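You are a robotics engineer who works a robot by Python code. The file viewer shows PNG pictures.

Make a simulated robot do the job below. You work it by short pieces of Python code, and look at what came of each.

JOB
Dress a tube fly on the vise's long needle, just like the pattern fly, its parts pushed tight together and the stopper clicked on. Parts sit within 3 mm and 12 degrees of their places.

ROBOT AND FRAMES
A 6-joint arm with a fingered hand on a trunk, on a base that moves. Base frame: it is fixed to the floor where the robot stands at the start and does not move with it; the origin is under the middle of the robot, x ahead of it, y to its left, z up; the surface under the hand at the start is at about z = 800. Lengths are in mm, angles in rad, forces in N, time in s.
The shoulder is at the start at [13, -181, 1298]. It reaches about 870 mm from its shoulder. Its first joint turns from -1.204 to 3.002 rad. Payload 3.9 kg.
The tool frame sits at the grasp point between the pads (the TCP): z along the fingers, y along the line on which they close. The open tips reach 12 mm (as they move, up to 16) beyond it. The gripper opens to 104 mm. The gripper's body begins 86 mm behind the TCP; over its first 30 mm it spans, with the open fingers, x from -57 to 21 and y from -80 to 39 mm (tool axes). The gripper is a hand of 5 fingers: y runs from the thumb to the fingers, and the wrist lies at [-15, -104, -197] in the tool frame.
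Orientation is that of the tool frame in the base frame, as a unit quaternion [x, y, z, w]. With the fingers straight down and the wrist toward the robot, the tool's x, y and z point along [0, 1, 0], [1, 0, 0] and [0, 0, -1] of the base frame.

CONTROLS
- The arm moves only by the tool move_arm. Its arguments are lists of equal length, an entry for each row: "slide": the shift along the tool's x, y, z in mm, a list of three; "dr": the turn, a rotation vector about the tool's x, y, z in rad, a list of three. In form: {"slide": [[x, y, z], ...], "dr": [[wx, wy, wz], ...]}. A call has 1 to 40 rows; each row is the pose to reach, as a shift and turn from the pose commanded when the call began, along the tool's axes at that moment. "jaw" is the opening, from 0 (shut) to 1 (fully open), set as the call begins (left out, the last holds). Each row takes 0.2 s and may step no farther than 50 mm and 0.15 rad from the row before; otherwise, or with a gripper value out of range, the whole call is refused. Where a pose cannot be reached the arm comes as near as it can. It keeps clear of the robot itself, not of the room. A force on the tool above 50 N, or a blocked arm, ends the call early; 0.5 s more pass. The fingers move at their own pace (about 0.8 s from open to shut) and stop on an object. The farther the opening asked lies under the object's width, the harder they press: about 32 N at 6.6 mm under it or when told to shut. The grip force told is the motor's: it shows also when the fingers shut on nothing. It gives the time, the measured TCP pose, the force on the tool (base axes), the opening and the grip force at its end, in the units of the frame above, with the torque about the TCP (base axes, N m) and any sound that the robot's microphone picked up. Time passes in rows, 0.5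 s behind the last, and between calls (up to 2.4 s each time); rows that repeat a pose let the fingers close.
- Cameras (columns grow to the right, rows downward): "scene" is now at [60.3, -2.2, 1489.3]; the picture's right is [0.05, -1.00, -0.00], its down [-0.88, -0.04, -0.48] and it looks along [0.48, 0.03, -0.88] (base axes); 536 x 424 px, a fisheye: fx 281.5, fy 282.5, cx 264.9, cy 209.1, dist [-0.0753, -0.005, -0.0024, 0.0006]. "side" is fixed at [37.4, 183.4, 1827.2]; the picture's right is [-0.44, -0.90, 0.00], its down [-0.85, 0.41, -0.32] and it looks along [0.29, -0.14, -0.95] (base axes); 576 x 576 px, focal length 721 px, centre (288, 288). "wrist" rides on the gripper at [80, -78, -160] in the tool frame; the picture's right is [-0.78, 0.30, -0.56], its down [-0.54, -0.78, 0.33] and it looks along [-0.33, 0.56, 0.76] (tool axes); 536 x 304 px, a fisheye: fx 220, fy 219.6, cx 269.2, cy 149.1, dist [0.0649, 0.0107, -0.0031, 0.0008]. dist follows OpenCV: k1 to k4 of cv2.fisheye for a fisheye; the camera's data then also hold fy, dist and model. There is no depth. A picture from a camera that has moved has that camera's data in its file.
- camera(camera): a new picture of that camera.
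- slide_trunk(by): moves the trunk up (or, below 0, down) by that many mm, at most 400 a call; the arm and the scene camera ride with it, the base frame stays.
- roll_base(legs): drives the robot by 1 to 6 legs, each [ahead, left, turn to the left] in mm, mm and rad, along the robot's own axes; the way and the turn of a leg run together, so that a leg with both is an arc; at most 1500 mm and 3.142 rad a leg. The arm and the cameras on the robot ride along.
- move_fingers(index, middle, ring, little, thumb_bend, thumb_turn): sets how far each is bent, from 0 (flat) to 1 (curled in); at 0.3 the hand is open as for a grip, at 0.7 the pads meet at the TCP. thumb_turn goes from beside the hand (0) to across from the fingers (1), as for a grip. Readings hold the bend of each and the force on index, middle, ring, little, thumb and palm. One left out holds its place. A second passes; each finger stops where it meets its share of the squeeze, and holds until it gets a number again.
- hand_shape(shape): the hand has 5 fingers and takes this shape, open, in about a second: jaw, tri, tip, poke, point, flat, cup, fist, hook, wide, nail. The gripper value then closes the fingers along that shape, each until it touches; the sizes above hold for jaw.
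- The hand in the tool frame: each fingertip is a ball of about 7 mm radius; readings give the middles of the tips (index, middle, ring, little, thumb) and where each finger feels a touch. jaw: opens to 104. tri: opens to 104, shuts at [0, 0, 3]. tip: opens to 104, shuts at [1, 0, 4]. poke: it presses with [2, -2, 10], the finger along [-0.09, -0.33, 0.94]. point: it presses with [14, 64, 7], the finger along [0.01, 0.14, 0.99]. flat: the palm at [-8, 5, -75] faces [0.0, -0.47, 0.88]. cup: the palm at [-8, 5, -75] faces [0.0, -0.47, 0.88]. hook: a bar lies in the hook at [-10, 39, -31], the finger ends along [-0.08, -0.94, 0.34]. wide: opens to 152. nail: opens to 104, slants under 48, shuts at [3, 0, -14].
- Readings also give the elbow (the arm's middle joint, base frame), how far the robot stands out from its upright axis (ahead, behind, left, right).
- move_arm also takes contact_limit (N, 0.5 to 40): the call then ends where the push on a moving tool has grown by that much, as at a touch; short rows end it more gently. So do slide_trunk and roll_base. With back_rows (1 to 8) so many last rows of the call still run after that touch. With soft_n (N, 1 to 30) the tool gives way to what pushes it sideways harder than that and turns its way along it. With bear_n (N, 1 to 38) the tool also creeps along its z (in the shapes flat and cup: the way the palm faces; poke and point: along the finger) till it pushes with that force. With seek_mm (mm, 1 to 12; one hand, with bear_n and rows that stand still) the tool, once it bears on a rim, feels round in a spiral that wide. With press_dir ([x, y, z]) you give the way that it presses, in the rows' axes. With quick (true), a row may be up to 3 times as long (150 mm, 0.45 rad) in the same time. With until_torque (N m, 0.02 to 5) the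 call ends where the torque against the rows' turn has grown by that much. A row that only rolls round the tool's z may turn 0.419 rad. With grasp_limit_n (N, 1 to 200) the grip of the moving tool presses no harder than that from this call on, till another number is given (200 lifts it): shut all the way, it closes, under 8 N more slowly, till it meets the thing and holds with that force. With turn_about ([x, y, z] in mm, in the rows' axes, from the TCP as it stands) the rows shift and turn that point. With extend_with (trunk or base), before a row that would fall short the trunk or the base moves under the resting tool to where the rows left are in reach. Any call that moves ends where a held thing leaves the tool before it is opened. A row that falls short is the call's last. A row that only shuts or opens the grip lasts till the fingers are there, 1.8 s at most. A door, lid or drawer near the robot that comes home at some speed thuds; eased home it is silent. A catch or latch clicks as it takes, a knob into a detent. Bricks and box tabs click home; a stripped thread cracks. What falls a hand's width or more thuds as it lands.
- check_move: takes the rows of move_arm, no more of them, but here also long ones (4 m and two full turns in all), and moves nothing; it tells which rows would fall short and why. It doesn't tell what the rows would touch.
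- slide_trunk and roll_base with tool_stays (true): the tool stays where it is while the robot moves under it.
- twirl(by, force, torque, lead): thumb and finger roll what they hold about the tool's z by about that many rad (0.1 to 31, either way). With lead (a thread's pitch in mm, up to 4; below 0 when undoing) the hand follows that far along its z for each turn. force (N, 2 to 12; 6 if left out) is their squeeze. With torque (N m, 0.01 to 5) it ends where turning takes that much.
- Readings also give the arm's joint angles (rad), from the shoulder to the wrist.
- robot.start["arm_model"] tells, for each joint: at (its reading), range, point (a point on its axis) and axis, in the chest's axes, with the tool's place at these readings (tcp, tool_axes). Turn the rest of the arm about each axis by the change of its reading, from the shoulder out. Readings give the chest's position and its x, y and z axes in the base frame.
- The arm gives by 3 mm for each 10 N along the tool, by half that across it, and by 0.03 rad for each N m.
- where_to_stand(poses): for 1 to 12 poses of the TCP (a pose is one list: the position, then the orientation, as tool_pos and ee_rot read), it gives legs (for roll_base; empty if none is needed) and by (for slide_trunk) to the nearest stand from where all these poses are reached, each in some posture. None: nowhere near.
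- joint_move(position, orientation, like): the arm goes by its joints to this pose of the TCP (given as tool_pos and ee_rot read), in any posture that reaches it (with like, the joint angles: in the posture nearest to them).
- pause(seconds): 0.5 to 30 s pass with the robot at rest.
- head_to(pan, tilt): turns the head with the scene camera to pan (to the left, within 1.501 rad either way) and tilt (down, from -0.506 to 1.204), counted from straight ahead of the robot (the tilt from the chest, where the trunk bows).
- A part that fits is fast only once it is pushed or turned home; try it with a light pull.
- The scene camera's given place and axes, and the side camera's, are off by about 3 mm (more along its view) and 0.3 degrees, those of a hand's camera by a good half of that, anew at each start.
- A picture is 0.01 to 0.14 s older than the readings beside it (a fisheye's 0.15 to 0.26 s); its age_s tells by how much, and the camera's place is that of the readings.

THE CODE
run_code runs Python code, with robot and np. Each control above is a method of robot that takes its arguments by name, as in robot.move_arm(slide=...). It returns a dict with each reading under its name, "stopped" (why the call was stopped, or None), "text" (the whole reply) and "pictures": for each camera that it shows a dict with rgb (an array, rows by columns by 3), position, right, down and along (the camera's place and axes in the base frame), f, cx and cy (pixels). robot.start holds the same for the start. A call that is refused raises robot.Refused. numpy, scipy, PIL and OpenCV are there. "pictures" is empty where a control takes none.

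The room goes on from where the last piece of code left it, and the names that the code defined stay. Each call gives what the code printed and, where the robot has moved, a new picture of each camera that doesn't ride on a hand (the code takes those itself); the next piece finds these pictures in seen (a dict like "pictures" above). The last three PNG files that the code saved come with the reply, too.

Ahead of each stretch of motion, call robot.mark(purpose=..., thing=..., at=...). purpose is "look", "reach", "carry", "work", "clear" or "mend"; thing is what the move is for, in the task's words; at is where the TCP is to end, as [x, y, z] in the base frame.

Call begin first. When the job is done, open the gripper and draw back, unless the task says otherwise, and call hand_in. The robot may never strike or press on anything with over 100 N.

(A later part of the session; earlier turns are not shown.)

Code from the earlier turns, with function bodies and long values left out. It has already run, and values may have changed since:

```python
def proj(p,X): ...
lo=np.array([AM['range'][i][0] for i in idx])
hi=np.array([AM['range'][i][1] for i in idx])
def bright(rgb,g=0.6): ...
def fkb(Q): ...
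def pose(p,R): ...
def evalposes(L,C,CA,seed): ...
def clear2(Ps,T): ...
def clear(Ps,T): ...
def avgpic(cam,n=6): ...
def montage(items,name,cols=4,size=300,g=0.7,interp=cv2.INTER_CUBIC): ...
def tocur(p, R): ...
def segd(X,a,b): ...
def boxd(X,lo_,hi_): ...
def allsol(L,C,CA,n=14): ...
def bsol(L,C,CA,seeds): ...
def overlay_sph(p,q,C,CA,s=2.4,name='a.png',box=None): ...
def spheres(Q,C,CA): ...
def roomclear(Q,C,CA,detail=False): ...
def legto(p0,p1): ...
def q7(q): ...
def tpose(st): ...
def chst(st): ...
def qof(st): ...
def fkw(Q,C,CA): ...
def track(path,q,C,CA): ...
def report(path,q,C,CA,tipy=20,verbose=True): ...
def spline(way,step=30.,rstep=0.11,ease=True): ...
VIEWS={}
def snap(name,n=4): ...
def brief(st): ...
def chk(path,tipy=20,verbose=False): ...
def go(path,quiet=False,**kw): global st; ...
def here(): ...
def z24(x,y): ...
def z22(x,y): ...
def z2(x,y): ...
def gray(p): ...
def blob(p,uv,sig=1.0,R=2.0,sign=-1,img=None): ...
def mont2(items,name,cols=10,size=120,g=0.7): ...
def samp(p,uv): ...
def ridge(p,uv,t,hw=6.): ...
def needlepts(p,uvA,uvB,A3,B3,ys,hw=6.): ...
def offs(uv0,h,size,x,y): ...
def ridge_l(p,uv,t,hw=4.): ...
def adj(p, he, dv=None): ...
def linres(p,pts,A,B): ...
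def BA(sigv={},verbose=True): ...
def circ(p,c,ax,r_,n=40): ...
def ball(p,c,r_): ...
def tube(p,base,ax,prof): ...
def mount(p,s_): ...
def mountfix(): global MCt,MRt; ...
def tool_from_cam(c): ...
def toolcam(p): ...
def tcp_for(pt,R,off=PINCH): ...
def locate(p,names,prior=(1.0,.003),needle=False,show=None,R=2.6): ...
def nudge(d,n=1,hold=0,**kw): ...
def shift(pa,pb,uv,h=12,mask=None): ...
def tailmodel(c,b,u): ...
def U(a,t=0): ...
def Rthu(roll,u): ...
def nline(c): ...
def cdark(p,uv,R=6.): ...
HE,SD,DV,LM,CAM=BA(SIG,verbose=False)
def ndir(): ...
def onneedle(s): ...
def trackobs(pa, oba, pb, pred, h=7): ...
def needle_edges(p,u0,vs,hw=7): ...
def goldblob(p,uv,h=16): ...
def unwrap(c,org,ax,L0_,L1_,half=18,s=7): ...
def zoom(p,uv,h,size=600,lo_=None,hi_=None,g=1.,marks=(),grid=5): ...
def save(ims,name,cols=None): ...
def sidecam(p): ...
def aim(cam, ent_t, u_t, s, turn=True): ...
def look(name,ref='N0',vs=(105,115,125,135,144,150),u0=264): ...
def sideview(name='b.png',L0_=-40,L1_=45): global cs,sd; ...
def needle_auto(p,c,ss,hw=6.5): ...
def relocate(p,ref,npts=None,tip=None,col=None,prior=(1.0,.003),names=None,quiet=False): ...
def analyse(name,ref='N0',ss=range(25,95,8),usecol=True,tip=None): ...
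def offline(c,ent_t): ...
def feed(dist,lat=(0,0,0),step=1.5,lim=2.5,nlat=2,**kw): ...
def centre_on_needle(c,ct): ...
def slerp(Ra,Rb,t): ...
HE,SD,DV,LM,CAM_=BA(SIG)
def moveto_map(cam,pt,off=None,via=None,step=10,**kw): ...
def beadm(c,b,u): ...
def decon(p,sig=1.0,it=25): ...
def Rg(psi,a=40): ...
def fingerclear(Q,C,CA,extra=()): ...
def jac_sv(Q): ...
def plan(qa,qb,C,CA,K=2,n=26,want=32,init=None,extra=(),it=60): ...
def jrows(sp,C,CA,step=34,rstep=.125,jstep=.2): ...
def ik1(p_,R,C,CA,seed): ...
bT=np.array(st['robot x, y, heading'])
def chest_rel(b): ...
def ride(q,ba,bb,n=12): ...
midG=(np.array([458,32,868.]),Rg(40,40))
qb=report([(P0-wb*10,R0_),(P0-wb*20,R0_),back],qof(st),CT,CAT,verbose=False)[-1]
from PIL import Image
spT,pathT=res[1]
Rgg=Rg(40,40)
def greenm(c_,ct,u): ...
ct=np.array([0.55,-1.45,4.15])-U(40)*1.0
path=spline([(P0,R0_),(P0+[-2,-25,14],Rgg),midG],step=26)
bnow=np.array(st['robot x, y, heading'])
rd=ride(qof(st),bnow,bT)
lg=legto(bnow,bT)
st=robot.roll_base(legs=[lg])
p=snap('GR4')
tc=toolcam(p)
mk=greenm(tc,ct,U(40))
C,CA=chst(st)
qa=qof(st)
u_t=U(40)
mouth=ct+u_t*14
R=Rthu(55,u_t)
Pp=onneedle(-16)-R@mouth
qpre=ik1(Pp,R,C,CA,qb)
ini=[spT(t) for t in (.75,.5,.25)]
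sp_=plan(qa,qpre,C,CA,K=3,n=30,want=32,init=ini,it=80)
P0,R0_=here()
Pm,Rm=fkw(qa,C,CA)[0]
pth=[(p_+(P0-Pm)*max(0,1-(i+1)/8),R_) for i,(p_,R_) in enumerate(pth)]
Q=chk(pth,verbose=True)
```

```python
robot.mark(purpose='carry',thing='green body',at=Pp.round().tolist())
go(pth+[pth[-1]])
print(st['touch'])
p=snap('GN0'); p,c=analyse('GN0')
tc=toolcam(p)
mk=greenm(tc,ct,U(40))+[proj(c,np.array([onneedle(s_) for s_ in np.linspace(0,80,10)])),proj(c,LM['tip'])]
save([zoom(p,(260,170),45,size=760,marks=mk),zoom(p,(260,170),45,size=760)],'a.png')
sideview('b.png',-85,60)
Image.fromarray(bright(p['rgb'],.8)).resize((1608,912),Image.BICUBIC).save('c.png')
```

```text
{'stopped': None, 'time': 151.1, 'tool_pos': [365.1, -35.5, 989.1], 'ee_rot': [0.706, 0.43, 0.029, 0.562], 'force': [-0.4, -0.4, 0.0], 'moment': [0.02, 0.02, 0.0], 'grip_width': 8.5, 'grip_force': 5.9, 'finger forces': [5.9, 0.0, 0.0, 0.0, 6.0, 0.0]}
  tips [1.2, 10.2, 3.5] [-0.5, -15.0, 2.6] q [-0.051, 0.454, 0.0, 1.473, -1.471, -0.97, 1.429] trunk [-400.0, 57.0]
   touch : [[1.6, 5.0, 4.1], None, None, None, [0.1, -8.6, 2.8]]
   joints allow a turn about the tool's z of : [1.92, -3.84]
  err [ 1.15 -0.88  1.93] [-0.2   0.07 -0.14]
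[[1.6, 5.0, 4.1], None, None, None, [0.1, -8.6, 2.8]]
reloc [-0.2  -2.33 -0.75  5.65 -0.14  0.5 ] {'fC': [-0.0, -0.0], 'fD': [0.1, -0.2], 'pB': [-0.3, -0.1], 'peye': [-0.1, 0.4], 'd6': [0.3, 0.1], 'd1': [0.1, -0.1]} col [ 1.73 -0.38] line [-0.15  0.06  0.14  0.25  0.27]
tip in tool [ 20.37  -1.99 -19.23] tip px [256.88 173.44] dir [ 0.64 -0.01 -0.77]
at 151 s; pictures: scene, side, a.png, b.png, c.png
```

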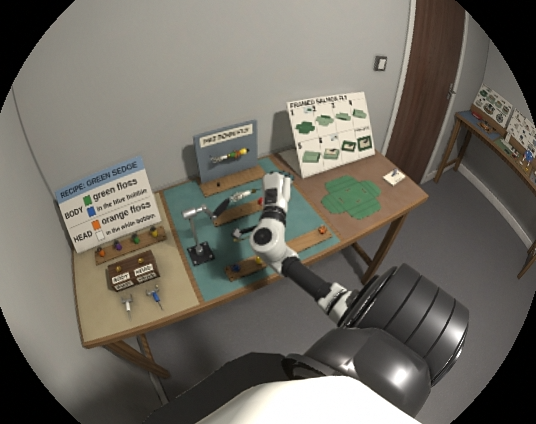

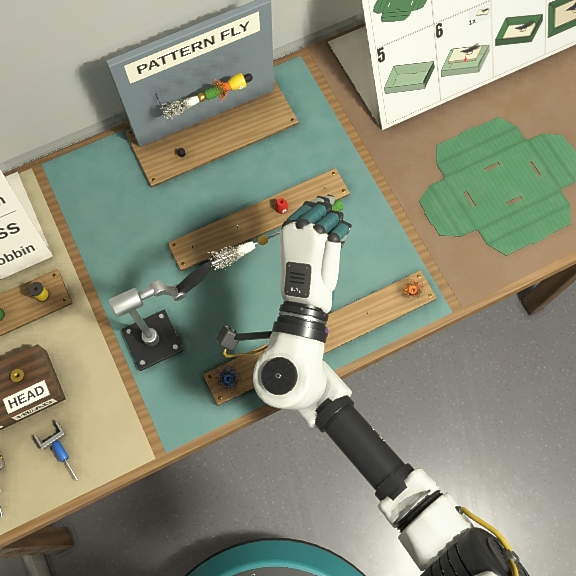

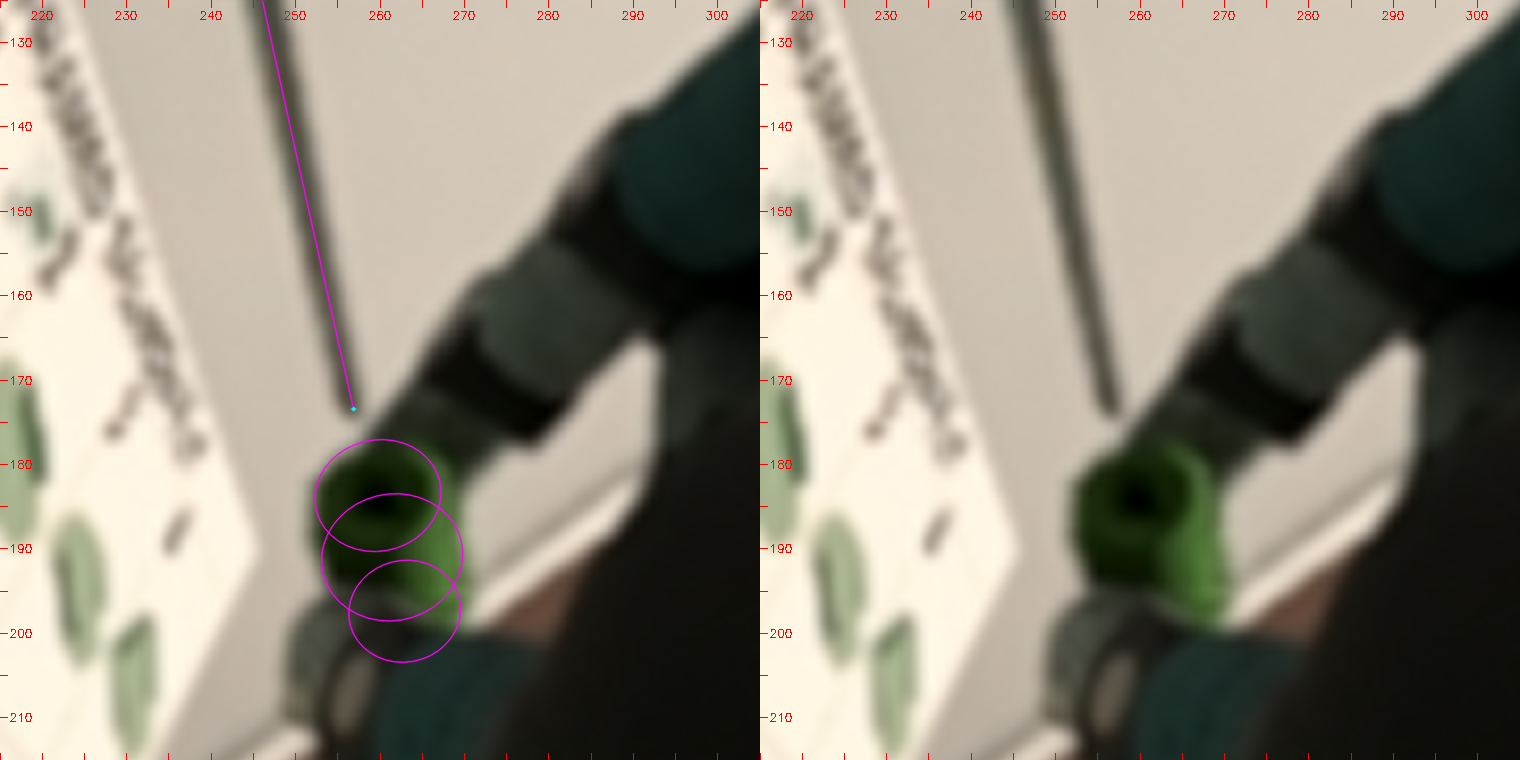

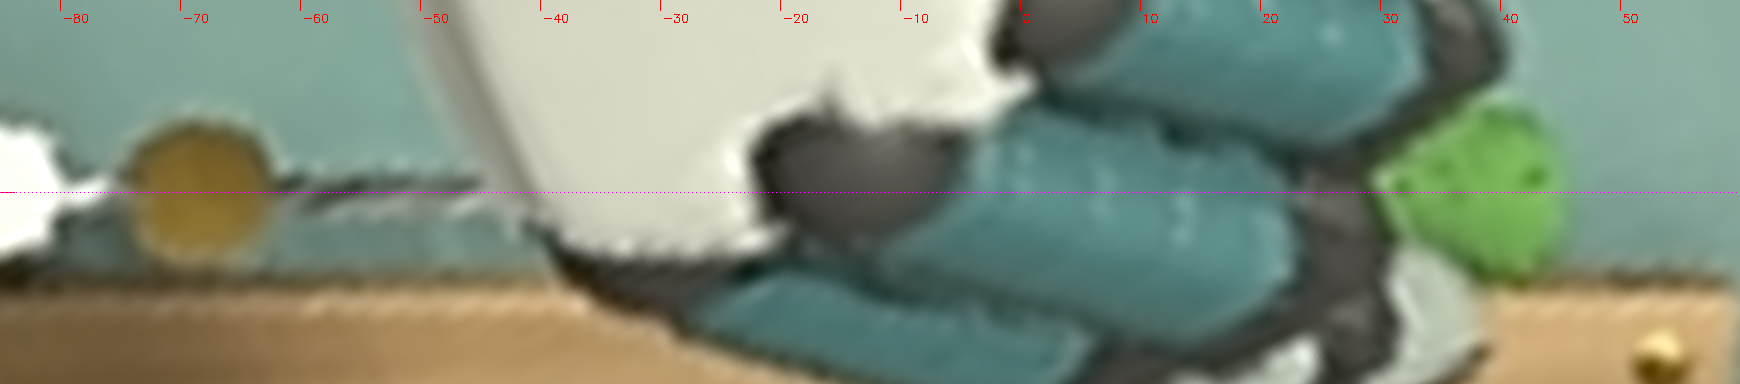

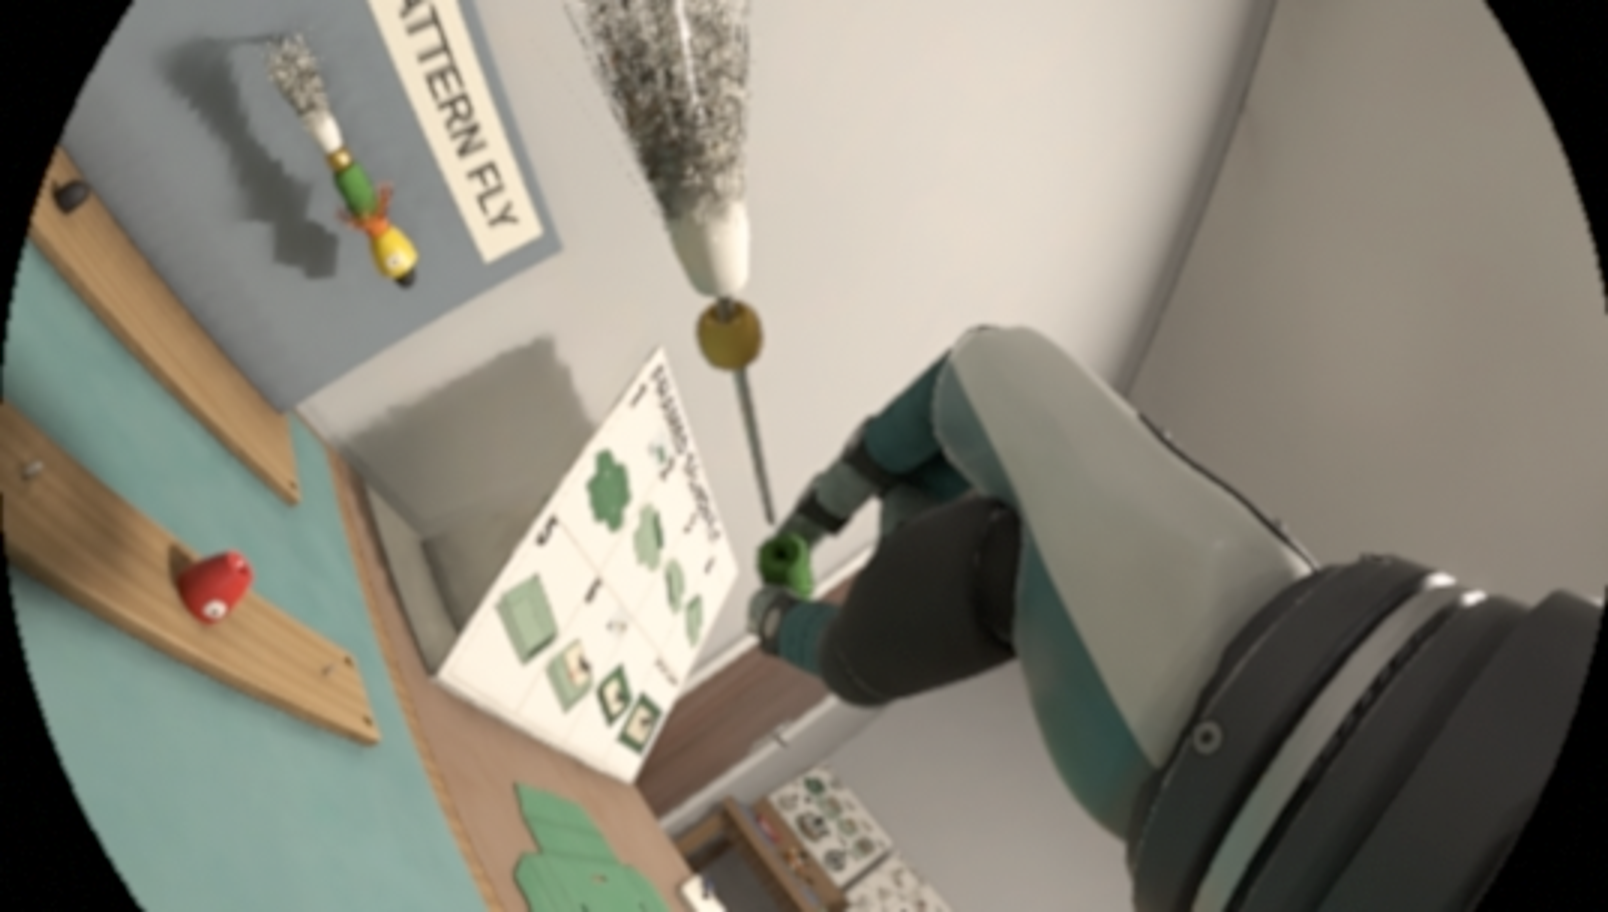

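```python
p,c=analyse('GN0',ss=range(6,58,6),usecol=False)
print('mouth px',proj(tc,mouth),blob(p,proj(tc,mouth),sig=1.4,R=2))
offline(c,mouth)
tg=aim(c,mouth,u_t,-5,turn=False)
mk=greenm(tc,ct,U(40))+[proj(c,np.array([onneedle(s_) for s_ in np.linspace(-30,80,10)])),proj(c,LM['tip'])]
save([zoom(p,(258,180),20,size=760,marks=mk,g=.7),zoom(p,(258,180),20,size=760,g=.7)],'a.png')
```

```text
reloc [ 0.39 -0.97 -0.8   3.37  1.25 -2.34] {'fC': [-0.0, 0.0], 'fD': [0.1, -0.2], 'pB': [-0.3, -0.2], 'peye': [0.1, 0.5], 'd6': [-0.0, 0.1], 'd1': [0.0, -0.0]} col None line [-0.2  -0.06 -0.    0.04  0.08  0.1 ]
tip in tool [ 19.53  -2.26 -18.36] tip px [257.05 174.55] dir [ 0.63 -0.01 -0.77]
mouth px [259.74 183.58] (np.float64(257.7390968954415), np.float64(181.57595748501367))
mouth s=-16.4 off line: base [0.19 0.   0.7 ] tool [-0.19  0.68 -0.16]
mouth now at s=-16.4 shift [-0.29 11.44 -0.7 ] turn deg 0.0
at 151 s; pictures: a.png
```

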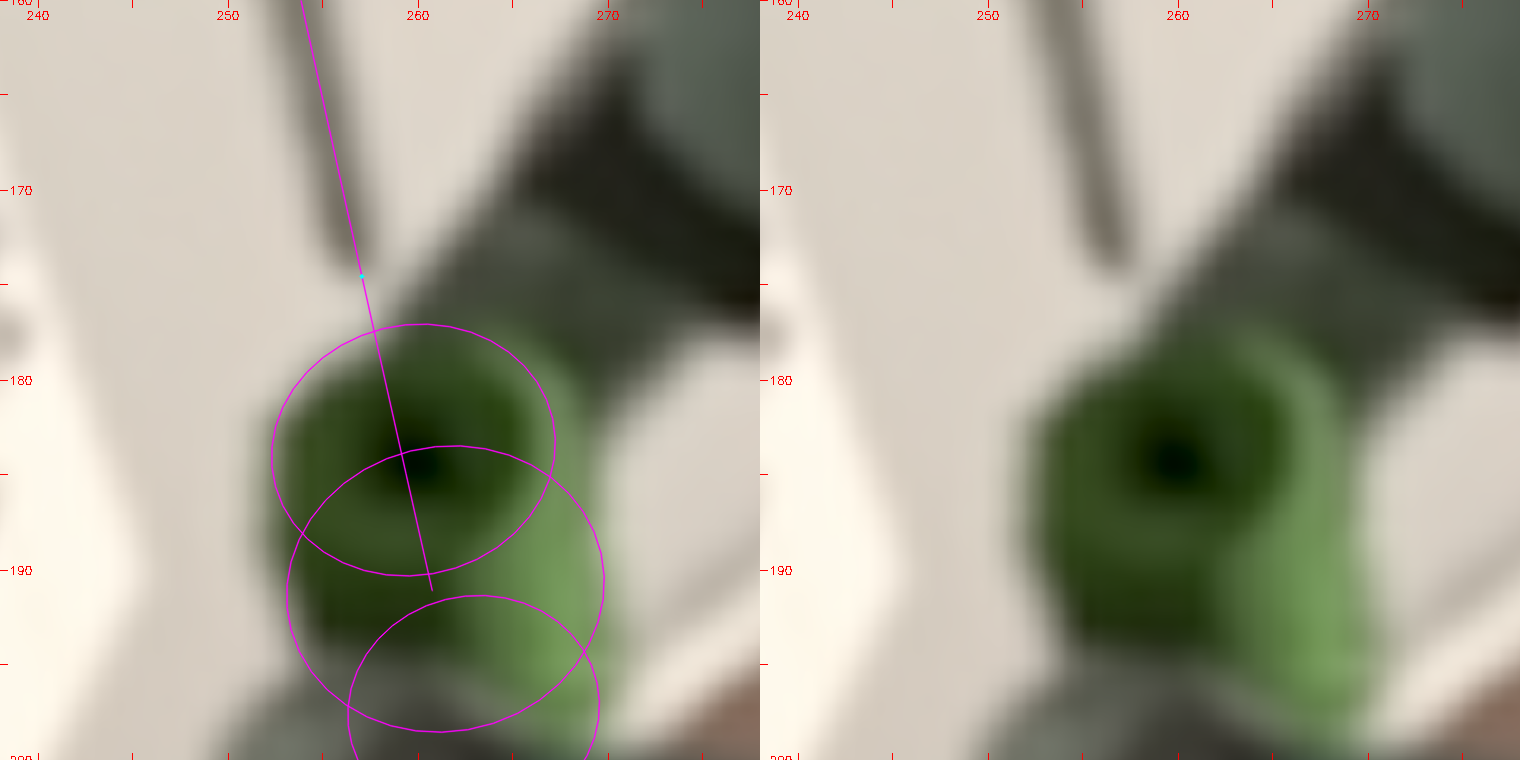

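```python
robot.mark(purpose='carry',thing='green body',at=(onneedle(70.5)-here()[1]@mouth).round().tolist())
lat=np.array([-0.19,0,-0.7])-0.45*(c['right']-ndir()*(c['right']@ndir()))
print(lat)
feed(12,lat=lat,step=3,lim=2.5,nlat=2)
p=snap('GN1'); p,c=analyse('GN1',ss=range(8,58,6),usecol=False)
offline(c,mouth)
mk=greenm(tc,ct,U(40))+[proj(c,np.array([onneedle(s_) for s_ in np.linspace(-30,80,10)])),proj(c,LM['tip'])]
save([zoom(p,(258,180),20,size=760,marks=mk,g=.6),zoom(p,(258,180),20,size=760,g=.6)],'a.png')
```

```text
[ 0.08  0.   -1.06]
{'stopped': None, 'time': 152.5, 'tool_pos': [363.9, -22.3, 987.4], 'ee_rot': [0.706, 0.43, 0.03, 0.562], 'force': [-0.1, -0.6, -0.9], 'moment': [0.01, 0.02, -0.04], 'grip_width': 8.5, 'grip_force': 5.6, 'finger forces': [6.0, 0.0, 0.0, 0.0, 6.0, 0.0]}
  tips [1.2, 10.2, 3.5] [-0.5, -15.0, 2.6] q [-0.042, 0.421, 0.0, 1.477, -1.494, -0.97, 1.415] trunk [-400.0, 57.0]
   touch : [[1.8, 5.0, 4.6], None, None, None, [-0.2, -8.6, 3.4]]
   joints allow a turn about the tool's z of : [1.92, -3.84]
  err [-1.17  1.2  -0.65] [ 0.05 -0.08  0.06]
reloc [ 0.11 -0.29 -1.07  1.31 -0.36 -1.18] {'fC': [0.0, 0.1], 'fD': [-0.1, -0.3], 'pB': [-0.2, 0.0], 'peye': [0.1, 0.7], 'd6': [-0.0, 0.1], 'd1': [0.2, -0.3]} col None line [-0.07 -0.01  0.02  0.06]
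tip in tool [11.29 -1.04 -9.24] tip px [259.79 180.91] dir [ 0.63 -0.01 -0.77]
mouth s=-4.2 off line: base [ 0.02  0.   -0.55] tool [ 0.26 -0.44  0.22]
at 152 s; pictures: scene, side, a.png
```

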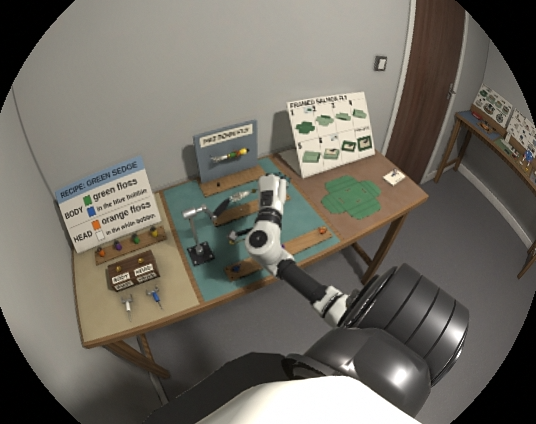

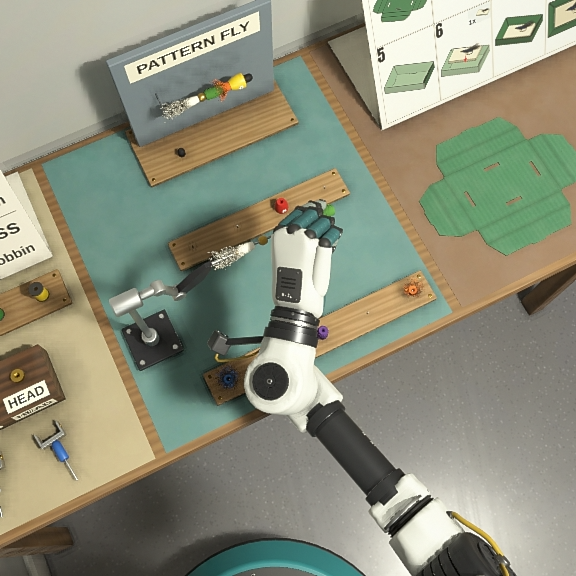

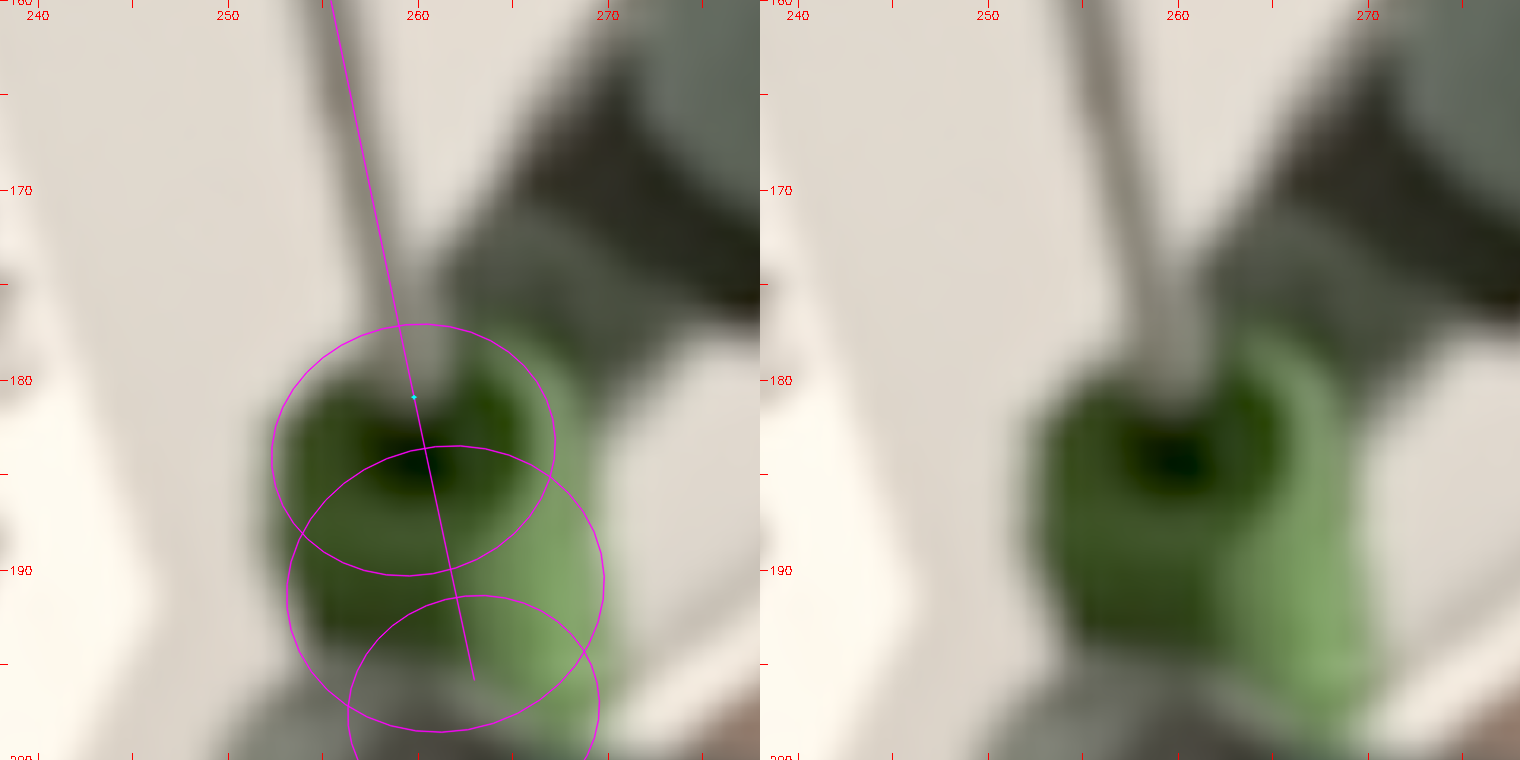

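```python
feed(22,lat=(0,0,0.3),step=1.6,lim=2.2)
print(st['touch'])
p=snap('GN2'); p,c=analyse('GN2',ss=range(24,58,5),usecol=False)
offline(c,mouth)
mk=greenm(tc,ct,U(40))+[proj(c,np.array([onneedle(s_) for s_ in np.linspace(-30,80,10)])),proj(c,LM['tip'])]
save([zoom(p,(258,180),24,size=760,marks=mk,g=.6),zoom(p,(258,180),24,size=760,g=.6)],'a.png')
sideview('b.png',-85,60)
```

```text
{'stopped': None, 'time': 155.7, 'tool_pos': [364.1, -1.6, 987.9], 'ee_rot': [0.707, 0.43, 0.028, 0.561], 'force': [-0.1, -0.3, 0.1], 'moment': [-0.02, 0.03, -0.01], 'grip_width': 7.4, 'grip_force': 6.0, 'finger forces': [6.4, 0.0, 0.0, 0.0, 6.0, 0.0]}
  tips [0.8, 10.3, 4.6] [-0.5, -15.0, 2.6] q [-0.021, 0.36, 0.0, 1.485, -1.536, -0.969, 1.382] trunk [-400.0, 57.0]
   touch : [[0.9, 4.8, 3.8], None, None, None, [0.6, -8.6, 2.5]]
   joints allow a turn about the tool's z of : [1.92, -3.84]
  err [ 0.41 -1.3   0.2 ] [ 0.05  0.21 -0.17]
[[0.9, 4.8, 3.8], None, None, None, [0.6, -8.6, 2.5]]
reloc [-0.79 -1.54 -0.42  0.45  0.   -2.22] {'fC': [-0.1, 0.0], 'pB': [-0.3, -0.0], 'peye': [0.4, 0.9], 'd6': [-0.0, -0.1], 'd1': [0.1, -0.3]} col None line []
tip in tool [-2.44 -0.82  7.72] tip px [262.04 192.02] dir [ 0.63 -0.01 -0.77]
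mouth s=17.7 off line: base [-0.12 -0.   -0.54] tool [ 0.16 -0.52  0.14]
at 156 s; pictures: scene, side, a.png, b.png
```

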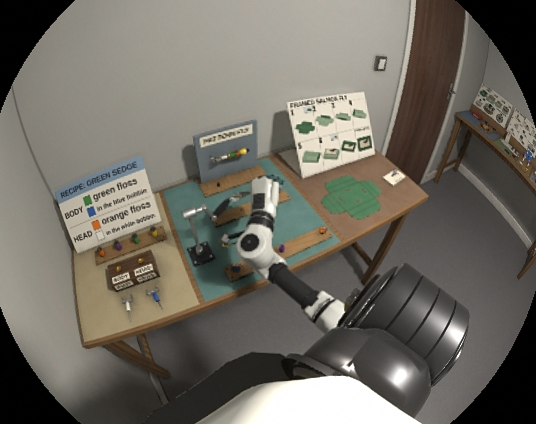

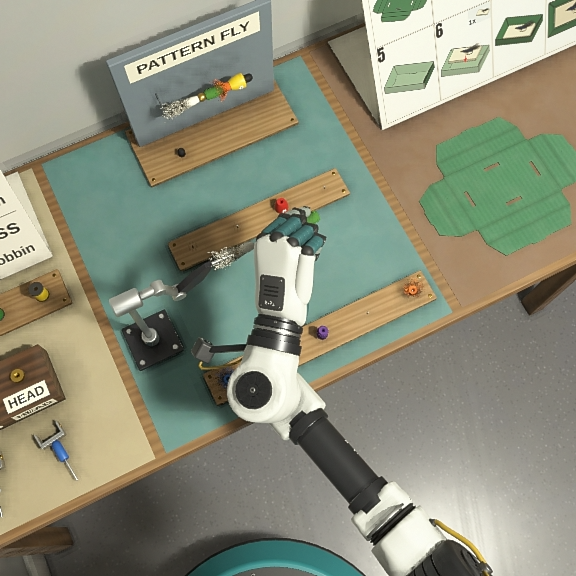

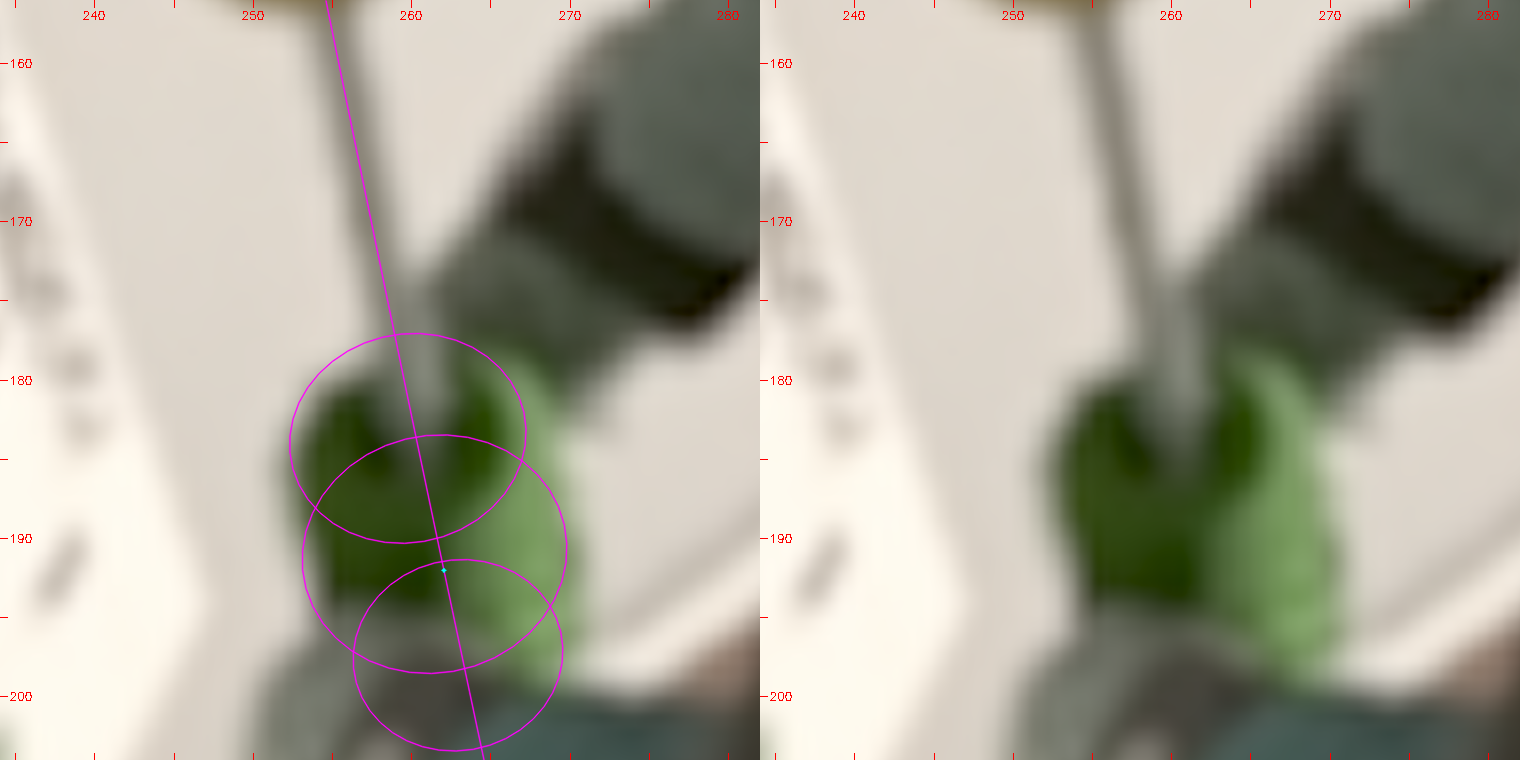

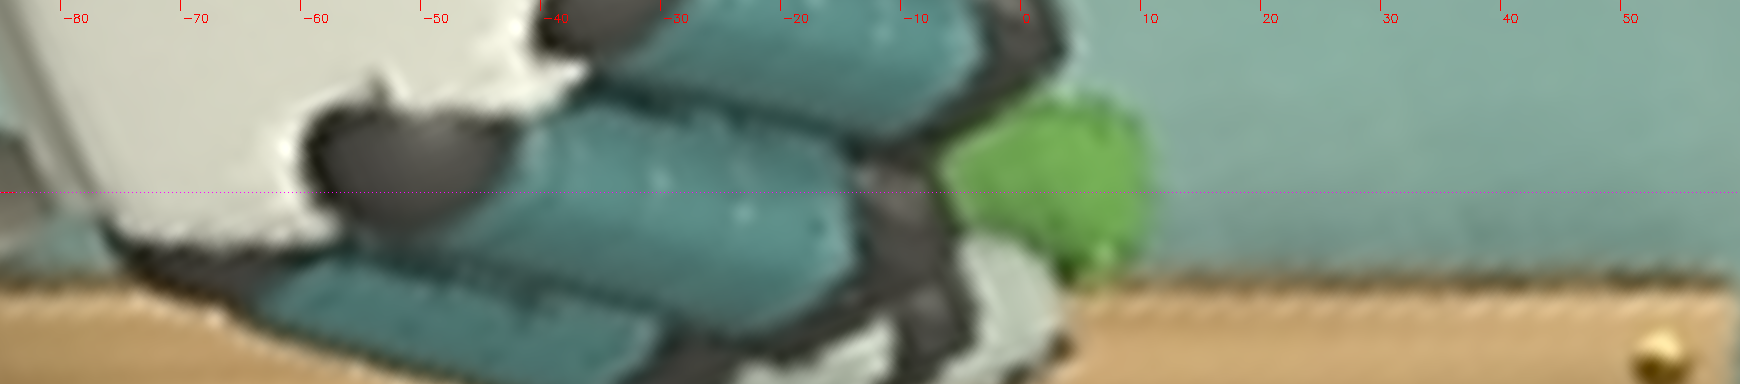

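```python
P0,R0_=here()
ds=list(np.arange(4,44.1,5))+list(np.arange(46,57,1.4))
robot.mark(purpose='work',thing='green body: push tight against bead and tail',at=(P0+ndir()*53).round().tolist())
go([(P0+ndir()*d+np.array([0,0,.3]),R0_) for d in ds],contact_limit=3)
print(st['touch'],(here()[0]-P0)@ndir())
p=snap('GN3'); c=relocate(p,'N0'); CAM['GN3']=c
offline(c,mouth)
mk=greenm(tc,ct,U(40))
save([zoom(p,(258,180),30,size=760,marks=mk,g=.6),zoom(p,(258,180),30,size=760,g=.6)],'a.png')
sideview('b.png',-115,15)
```

```text
{'stopped': "stopped in row 17: the force on the tool changed by as much as was asked; the commanded pose now lies on the row's line, as far along as the tool got", 'time': 159.7, 'tool_pos': [363.3, 52.0, 989.1], 'ee_rot': [0.707, 0.43, 0.028, 0.561], 'force': [0.1, -2.2, 0.6], 'moment': [-0.03, -0.02, -0.01], 'grip_width': 7.5, 'grip_force': 6.0, 'finger forces': [6.4, 0.1, 0.0, 0.0, 6.4, 0.0]}
  tips [0.8, 10.3, 4.6] [-0.5, -15.0, 2.6] q [0.024, 0.218, 0.0, 1.487, -1.648, -0.967, 1.328] trunk [-400.0, 57.0]
   touch : [[1.5, 6.1, 4.9], None, None, None, [-0.1, -8.6, 2.6]]
   joints allow a turn about the tool's z of : [1.92, -3.84]
   stopped in row 17 : the force on the tool changed by as much as was asked; the commanded pose now lies on the row's line, as far along as the tool got
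  err [-0.28 -2.2   0.89] [0. 0. 0.]
[[1.5, 6.1, 4.9], None, None, None, [-0.1, -8.6, 2.6]] 53.60535000315735
reloc [-0.63 -0.05 -0.63  0.77  2.58 -2.68] {'pB': [-0.1, 0.1], 'd6': [0.1, -0.0]} col None line None
mouth s=71.3 off line: base [-0.39 -0.    0.09] tool [-0.29 -0.15 -0.23]
at 160 s; pictures: scene, side, a.png, b.png
```

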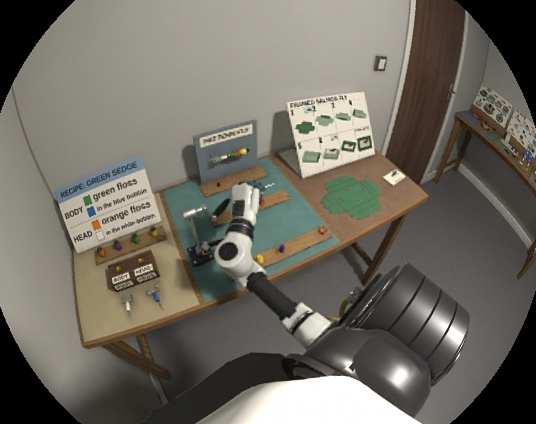

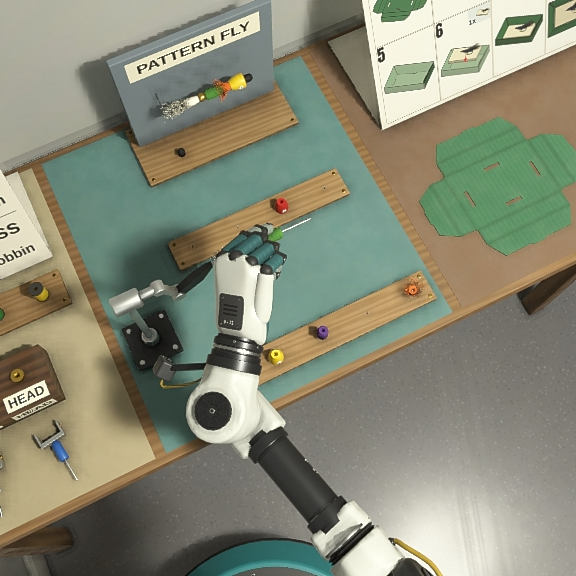

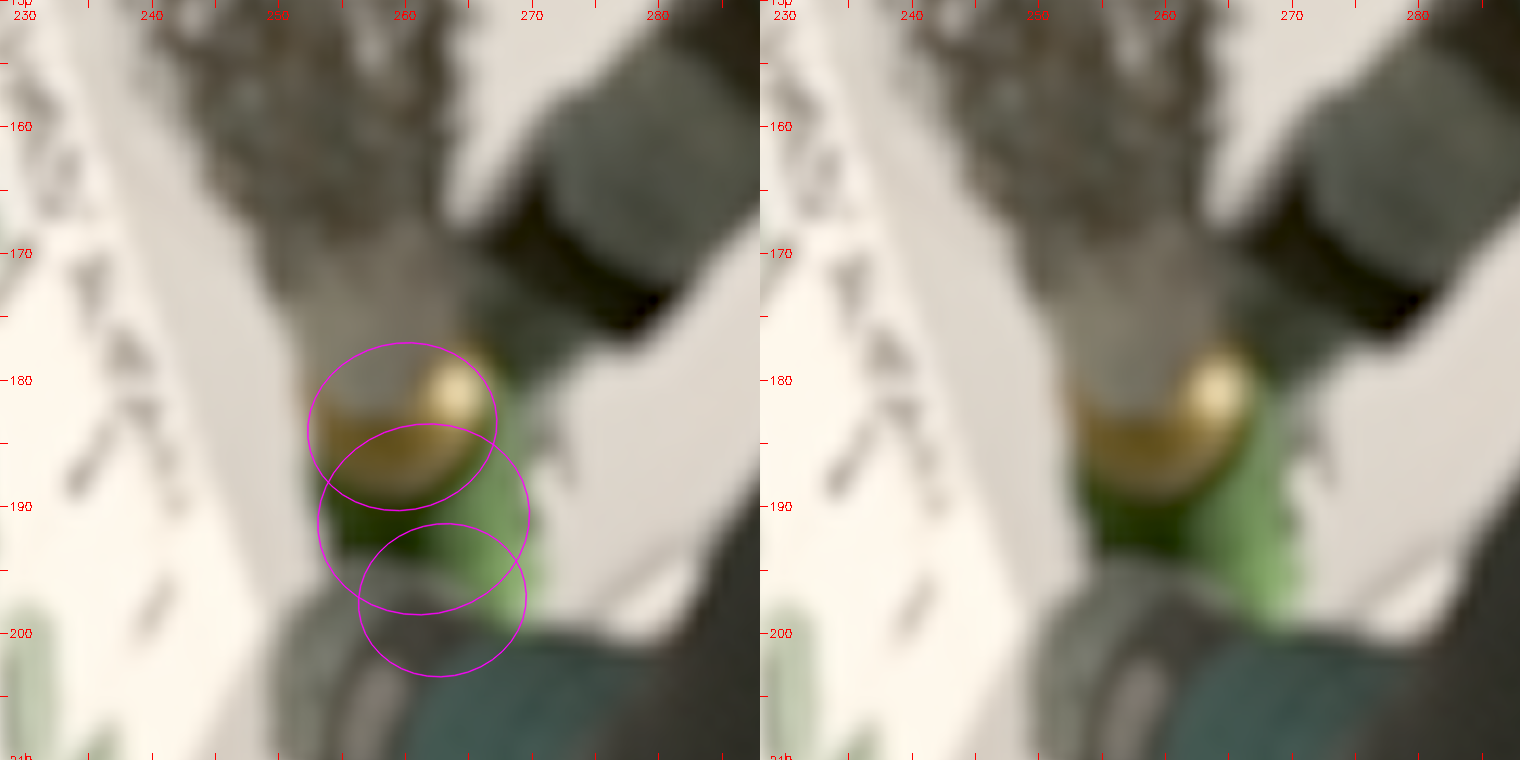

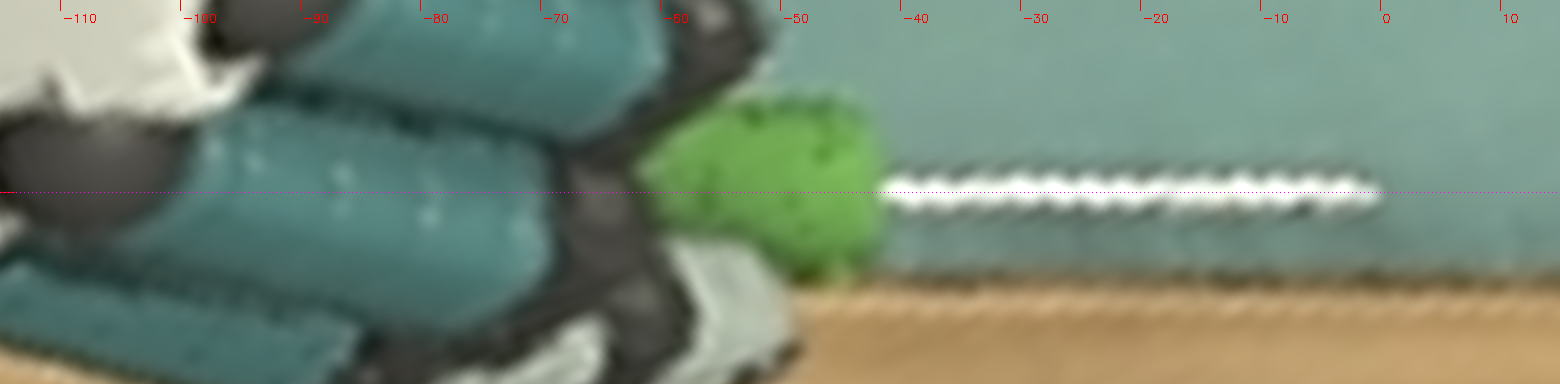

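```python
for k,v in VIEWS.items():
    s_=v.get('st')
    if s_: print(k,s_['time'],s_.get('shape'),np.round(s_['tool_pos'],1),s_['grip_width'],s_['finger forces'][0],s_['finger forces'][4],s_['fingertips'][0],s_['fingertips'][4],[t for t in s_.get('touch',[]) if t is not None], s_['force'])
```

```text
pre_drive 18.9 tip [ 366.5 -500.4  914.9] 97.7 0.1 0.0 [-0.1, 57.9, 2.7] [0.0, -59.7, 2.0] [] [0.2, -0.3, 0.1]
T0 27.8 tip [268.1 -41.7 915.6] 97.7 0.0 0.1 [-0.1, 57.9, 2.7] [0.0, -59.7, 2.0] [] [0.2, -0.1, -0.1]
T1 31.1 tip [ 366.5 -101.3  902.6] 33.7 0.0 0.0 [1.5, 20.2, 2.3] [0.2, -23.9, 3.3] [] [0.1, -0.4, -0.5]
T2 32.6 tip [ 449.9 -108.9  857.2] 35.8 0.0 0.1 [-0.1, 24.1, 4.2] [0.0, -25.1, 2.7] [] [-1.0, -0.3, -0.2]
T3 35.9 tip [466.  -93.4 823. ] 35.8 0.0 0.0 [-0.1, 24.1, 4.2] [0.0, -25.1, 2.7] [] [0.0, -0.1, 0.3]
T4 36.5 tip [468.  -92.8 822.7] 35.8 0.0 0.0 [-0.1, 24.1, 4.2] [0.0, -25.1, 2.7] [] [-0.1, 0.5, 1.3]
T4b 36.9 tip [469.4 -91.  820.8] 35.8 0.0 0.0 [-0.1, 24.1, 4.2] [0.0, -25.1, 2.7] [] [1.0, 0.3, -0.1]
T5 39.4 tip [468.5 -91.4 819.9] 8.6 17.8 16.8 [1.4, 9.5, 4.6] [0.2, -10.9, 1.7] [[-0.5, 5.7, 3.3], [-0.3, -5.9, 1.3]] [1.9, -0.3, -0.1]
T6 41.8 tip [470.3 -90.2 852. ] 8.6 17.2 17.2 [1.4, 9.5, 4.6] [0.2, -10.9, 1.7] [[-0.4, 5.1, 3.1], [-0.5, -6.3, 1.8]] [0.5, 0.1, 0.5]
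N0 46.1 tip [363.1 -60.2 985.4] 8.4 17.6 17.7 [1.4, 9.5, 4.6] [1.1, -9.9, 3.2] [[-1.0, 5.8, 3.6], [0.0, -5.5, 1.9]] [0.3, 0.6, 0.4]
N1 48.0 tip [366.2 -26.5 984.5] 7.9 7.0 7.2 [1.3, 8.0, 3.9] [0.6, -13.1, 2.7] [[1.1, 3.8, 2.8], [-0.1, -7.3, 2.4]] [0.3, 0.0, -0.3]
N1b 48.5 tip [366.2 -26.7 984.4] 8.2 6.7 7.4 [1.3, 8.0, 3.9] [1.6, -11.7, 2.1] [[-0.4, 5.6, 2.4], [0.2, -7.0, 2.1]] [1.1, -0.3, 0.0]
N2 49.7 tip [366.8 -21.1 987.5] 8.1 6.6 7.0 [1.3, 8.0, 3.9] [1.0, -12.0, 2.9] [[-0.3, 5.1, 1.5], [-0.2, -6.9, 2.2]] [0.7, -0.5, -0.5]
N3 52.5 tip [368.1 -10.9 986.2] 7.0 8.5 10.4 [2.0, 6.7, 3.5] [1.0, -12.0, 2.9] [[1.0, 3.3, 2.6], [1.3, -7.1, 1.9]] [-0.1, 0.2, -2.6]
N4 55.0 tip [369.4   1.8 982.6] 5.0 15.3 15.2 [3.2, 4.3, 2.9] [2.9, -8.3, 1.8] [[0.0, 3.0, -0.4], [0.0, -5.5, -3.5]] [5.9, 0.8, -6.6]
N5 56.2 tip [369.    3.5 983.6] 5.1 6.5 5.5 [1.2, 6.2, 4.2] [2.4, -10.1, 1.6] [[-0.6, 4.2, 0.7], [0.0, -6.8, -2.4]] [3.8, -1.8, -4.5]
N6 58.2 tip [367.7   3.7 984.6] 20.3 0.0 0.0 [0.8, 16.5, 4.3] [-0.4, -16.2, 2.7] [] [0.3, -0.3, -0.2]
N7 59.0 tip [363.6   3.6 988.1] 20.3 0.0 0.0 [0.8, 16.5, 4.3] [-0.4, -16.2, 2.7] [] [0.3, -0.1, 0.3]
N8 60.9 tip [363.8   3.1 988.1] 9.2 3.6 3.5 [1.0, 10.4, 4.6] [-0.3, -12.4, 2.8] [[1.7, 4.9, 3.3], [0.4, -7.1, 3.5]] [-0.6, 0.1, 0.4]
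N9 64.3 tip [362.6  75.9 988.6] 6.6 3.3 3.4 [1.0, 10.4, 4.6] [-0.3, -12.4, 2.8] [[1.2, 4.5, 3.9], [1.1, -6.5, 3.2]] [-0.2, 0.2, -0.1]
G0 73.9 tip [251.7 -56.9 840.4] 22.9 0.0 0.0 [-0.2, 20.0, 3.9] [0.3, -21.6, 3.5] [] [1.4, -0.3, -0.4]
G1 76.0 tip [257.3 -57.9 820. ] 25.8 0.1 0.1 [0.9, 18.2, 4.1] [-0.1, -20.8, 3.5] [] [-0.4, -0.7, 0.7]
G2 77.6 tip [256.1 -58.7 819.4] 24.1 0.0 2.2 [0.1, 15.9, 3.2] [1.9, -18.0, 3.1] [[-5.6, -19.6, 11.7]] [0.4, 1.6, 2.9]
G3 80.1 tip [258.4 -58.7 821.2] 24.4 1.7 0.1 [0.2, 19.4, 4.0] [-0.2, -20.1, 2.4] [[-5.6, 20.5, 10.5]] [-0.3, 0.7, 2.2]
G4 84.4 tip [258.7 -57.2 820.3] 5.6 4.9 6.0 [0.9, 8.4, 3.5] [0.8, -11.8, 3.7] [[0.0, 4.3, 3.7], [-0.7, -7.0, 3.7]] [-0.3, 1.4, 1.6]
G5 85.7 tip [259.8 -58.4 825.6] 4.2 0.3 1.4 [2.1, 3.9, 3.1] [1.1, -7.9, 2.0] [[-2.8, 4.1, 8.2], [-2.2, -5.5, 5.5]] [1.0, 0.5, 1.2]
G6 89.6 nail [262.2 -56.2 836.2] 31.0 0.0 0.0 [2.1, 18.9, -14.1] [0.8, -24.1, -15.5] [] [1.0, -1.1, -0.6]
G7 94.0 nail [264.6 -57.4 802.8] 23.1 1.5 0.8 [1.3, 18.9, -13.9] [3.2, -19.5, -14.7] [[-2.7, 22.7, -8.7], [-2.4, -22.0, -8.1]] [-0.3, 0.3, 2.8]
G8 96.9 nail [265.9 -57.6 803.3] 7.8 4.2 3.1 [3.9, 7.3, -13.5] [2.5, -14.4, -15.7] [[1.8, 4.3, -12.1], [2.7, -9.7, -14.2]] [-0.3, -0.5, 1.9]
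G9 98.2 nail [265.8 -58.3 807.1] 7.1 2.7 2.5 [4.4, 6.8, -13.0] [2.5, -14.4, -15.7] [[1.2, 2.9, -9.2], [1.1, -9.9, -11.8]] [-0.7, 0.3, -0.2]
G10 98.9 nail [265.5 -56.7 810.7] 6.8 3.0 2.8 [4.4, 6.8, -13.0] [2.5, -14.4, -15.7] [[2.0, 2.1, -10.1], [1.8, -9.7, -11.5]] [-0.1, -0.2, -0.1]
G11 101.9 nail [265.5 -56.8 810.7] 6.8 2.9 2.6 [4.4, 6.8, -13.0] [2.5, -14.4, -15.7] [[1.9, 1.7, -9.7], [1.8, -10.6, -11.9]] [-0.1, 0.5, -1.0]
B0 106.9 nail [371.8 -42.6 984.7] 6.8 2.9 2.8 [4.4, 6.8, -13.0] [2.5, -14.4, -15.7] [[1.9, 2.0, -9.6], [1.6, -10.3, -12.1]] [0.5, -0.4, -0.8]
B1 108.3 nail [372.  -28.8 982.7] 6.8 3.0 2.8 [4.4, 6.8, -13.0] [2.5, -14.4, -15.7] [[2.0, 2.4, -9.4], [2.4, -9.8, -11.5]] [-0.2, 0.3, 0.1]
B2 110.9 nail [372.2 -17.1 983. ] 7.2 2.8 3.0 [4.4, 6.8, -13.0] [2.5, -14.4, -15.7] [[2.6, 2.5, -10.1], [1.4, -9.8, -12.0]] [-0.5, 0.8, -0.5]
B3 115.2 nail [371.9  48.8 982.3] 6.8 2.4 2.6 [4.4, 6.8, -13.0] [2.5, -14.4, -15.7] [[1.0, 1.8, -8.7], [0.7, -10.1, -11.0]] [0.1, -0.1, 0.2]
B4 116.8 nail [371.8  52.4 983.2] 6.7 2.1 3.1 [4.4, 6.8, -13.0] [3.3, -16.0, -14.9] [[-0.3, 1.1, -9.2], [2.5, -10.4, -14.5]] [-0.1, -1.1, -0.8]
GR0 136.9 tip [470.4 131.4 852.9] 33.4 0.1 0.1 [0.1, 23.0, 4.2] [-0.2, -25.4, 2.3] [] [0.4, 0.1, 0.4]
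GR1 138.5 tip [470.9 133.8 825.9] 33.4 0.1 0.0 [0.1, 23.0, 4.2] [-0.2, -25.4, 2.3] [] [-0.2, -0.8, -0.6]
GR2 140.5 tip [471.3 134.  826.1] 8.7 6.9 5.6 [0.7, 11.3, 4.5] [0.5, -15.6, 3.2] [[1.0, 6.1, 5.4], [0.1, -9.0, 2.9]] [0.5, 0.8, -0.5]
GR3 142.1 tip [471.5 132.9 845.5] 8.7 6.3 6.3 [1.0, 10.3, 4.7] [0.5, -15.6, 3.2] [[2.0, 6.3, 5.6], [0.3, -9.1, 2.4]] [-0.1, 0.0, 0.3]
GR4 145.8 tip [206.1 -38.6 867.5] 7.6 5.9 6.0 [1.0, 10.3, 4.7] [2.7, -14.9, 3.3] [[1.8, 5.1, 4.5], [0.9, -10.8, 3.1]] [-0.4, -1.1, -0.3]
GN0 151.1 tip [365.1 -35.5 989.1] 8.5 5.9 6.0 [1.2, 10.2, 3.5] [-0.5, -15.0, 2.6] [[1.6, 5.0, 4.1], [0.1, -8.6, 2.8]] [-0.4, -0.4, 0.0]
GN1 152.5 tip [363.9 -22.3 987.4] 8.5 6.0 6.0 [1.2, 10.2, 3.5] [-0.5, -15.0, 2.6] [[1.8, 5.0, 4.6], [-0.2, -8.6, 3.4]] [-0.1, -0.6, -0.9]
GN2 155.7 tip [364.1  -1.6 987.9] 7.4 6.4 6.0 [0.8, 10.3, 4.6] [-0.5, -15.0, 2.6] [[0.9, 4.8, 3.8], [0.6, -8.6, 2.5]] [-0.1, -0.3, 0.1]
GN3 159.7 tip [363.3  52.  989.1] 7.5 6.4 6.4 [0.8, 10.3, 4.6] [-0.5, -15.0, 2.6] [[1.5, 6.1, 4.9], [-0.1, -8.6, 2.6]] [0.1, -2.2, 0.6]
at 160 s; pictures: none, as the robot has not moved
```

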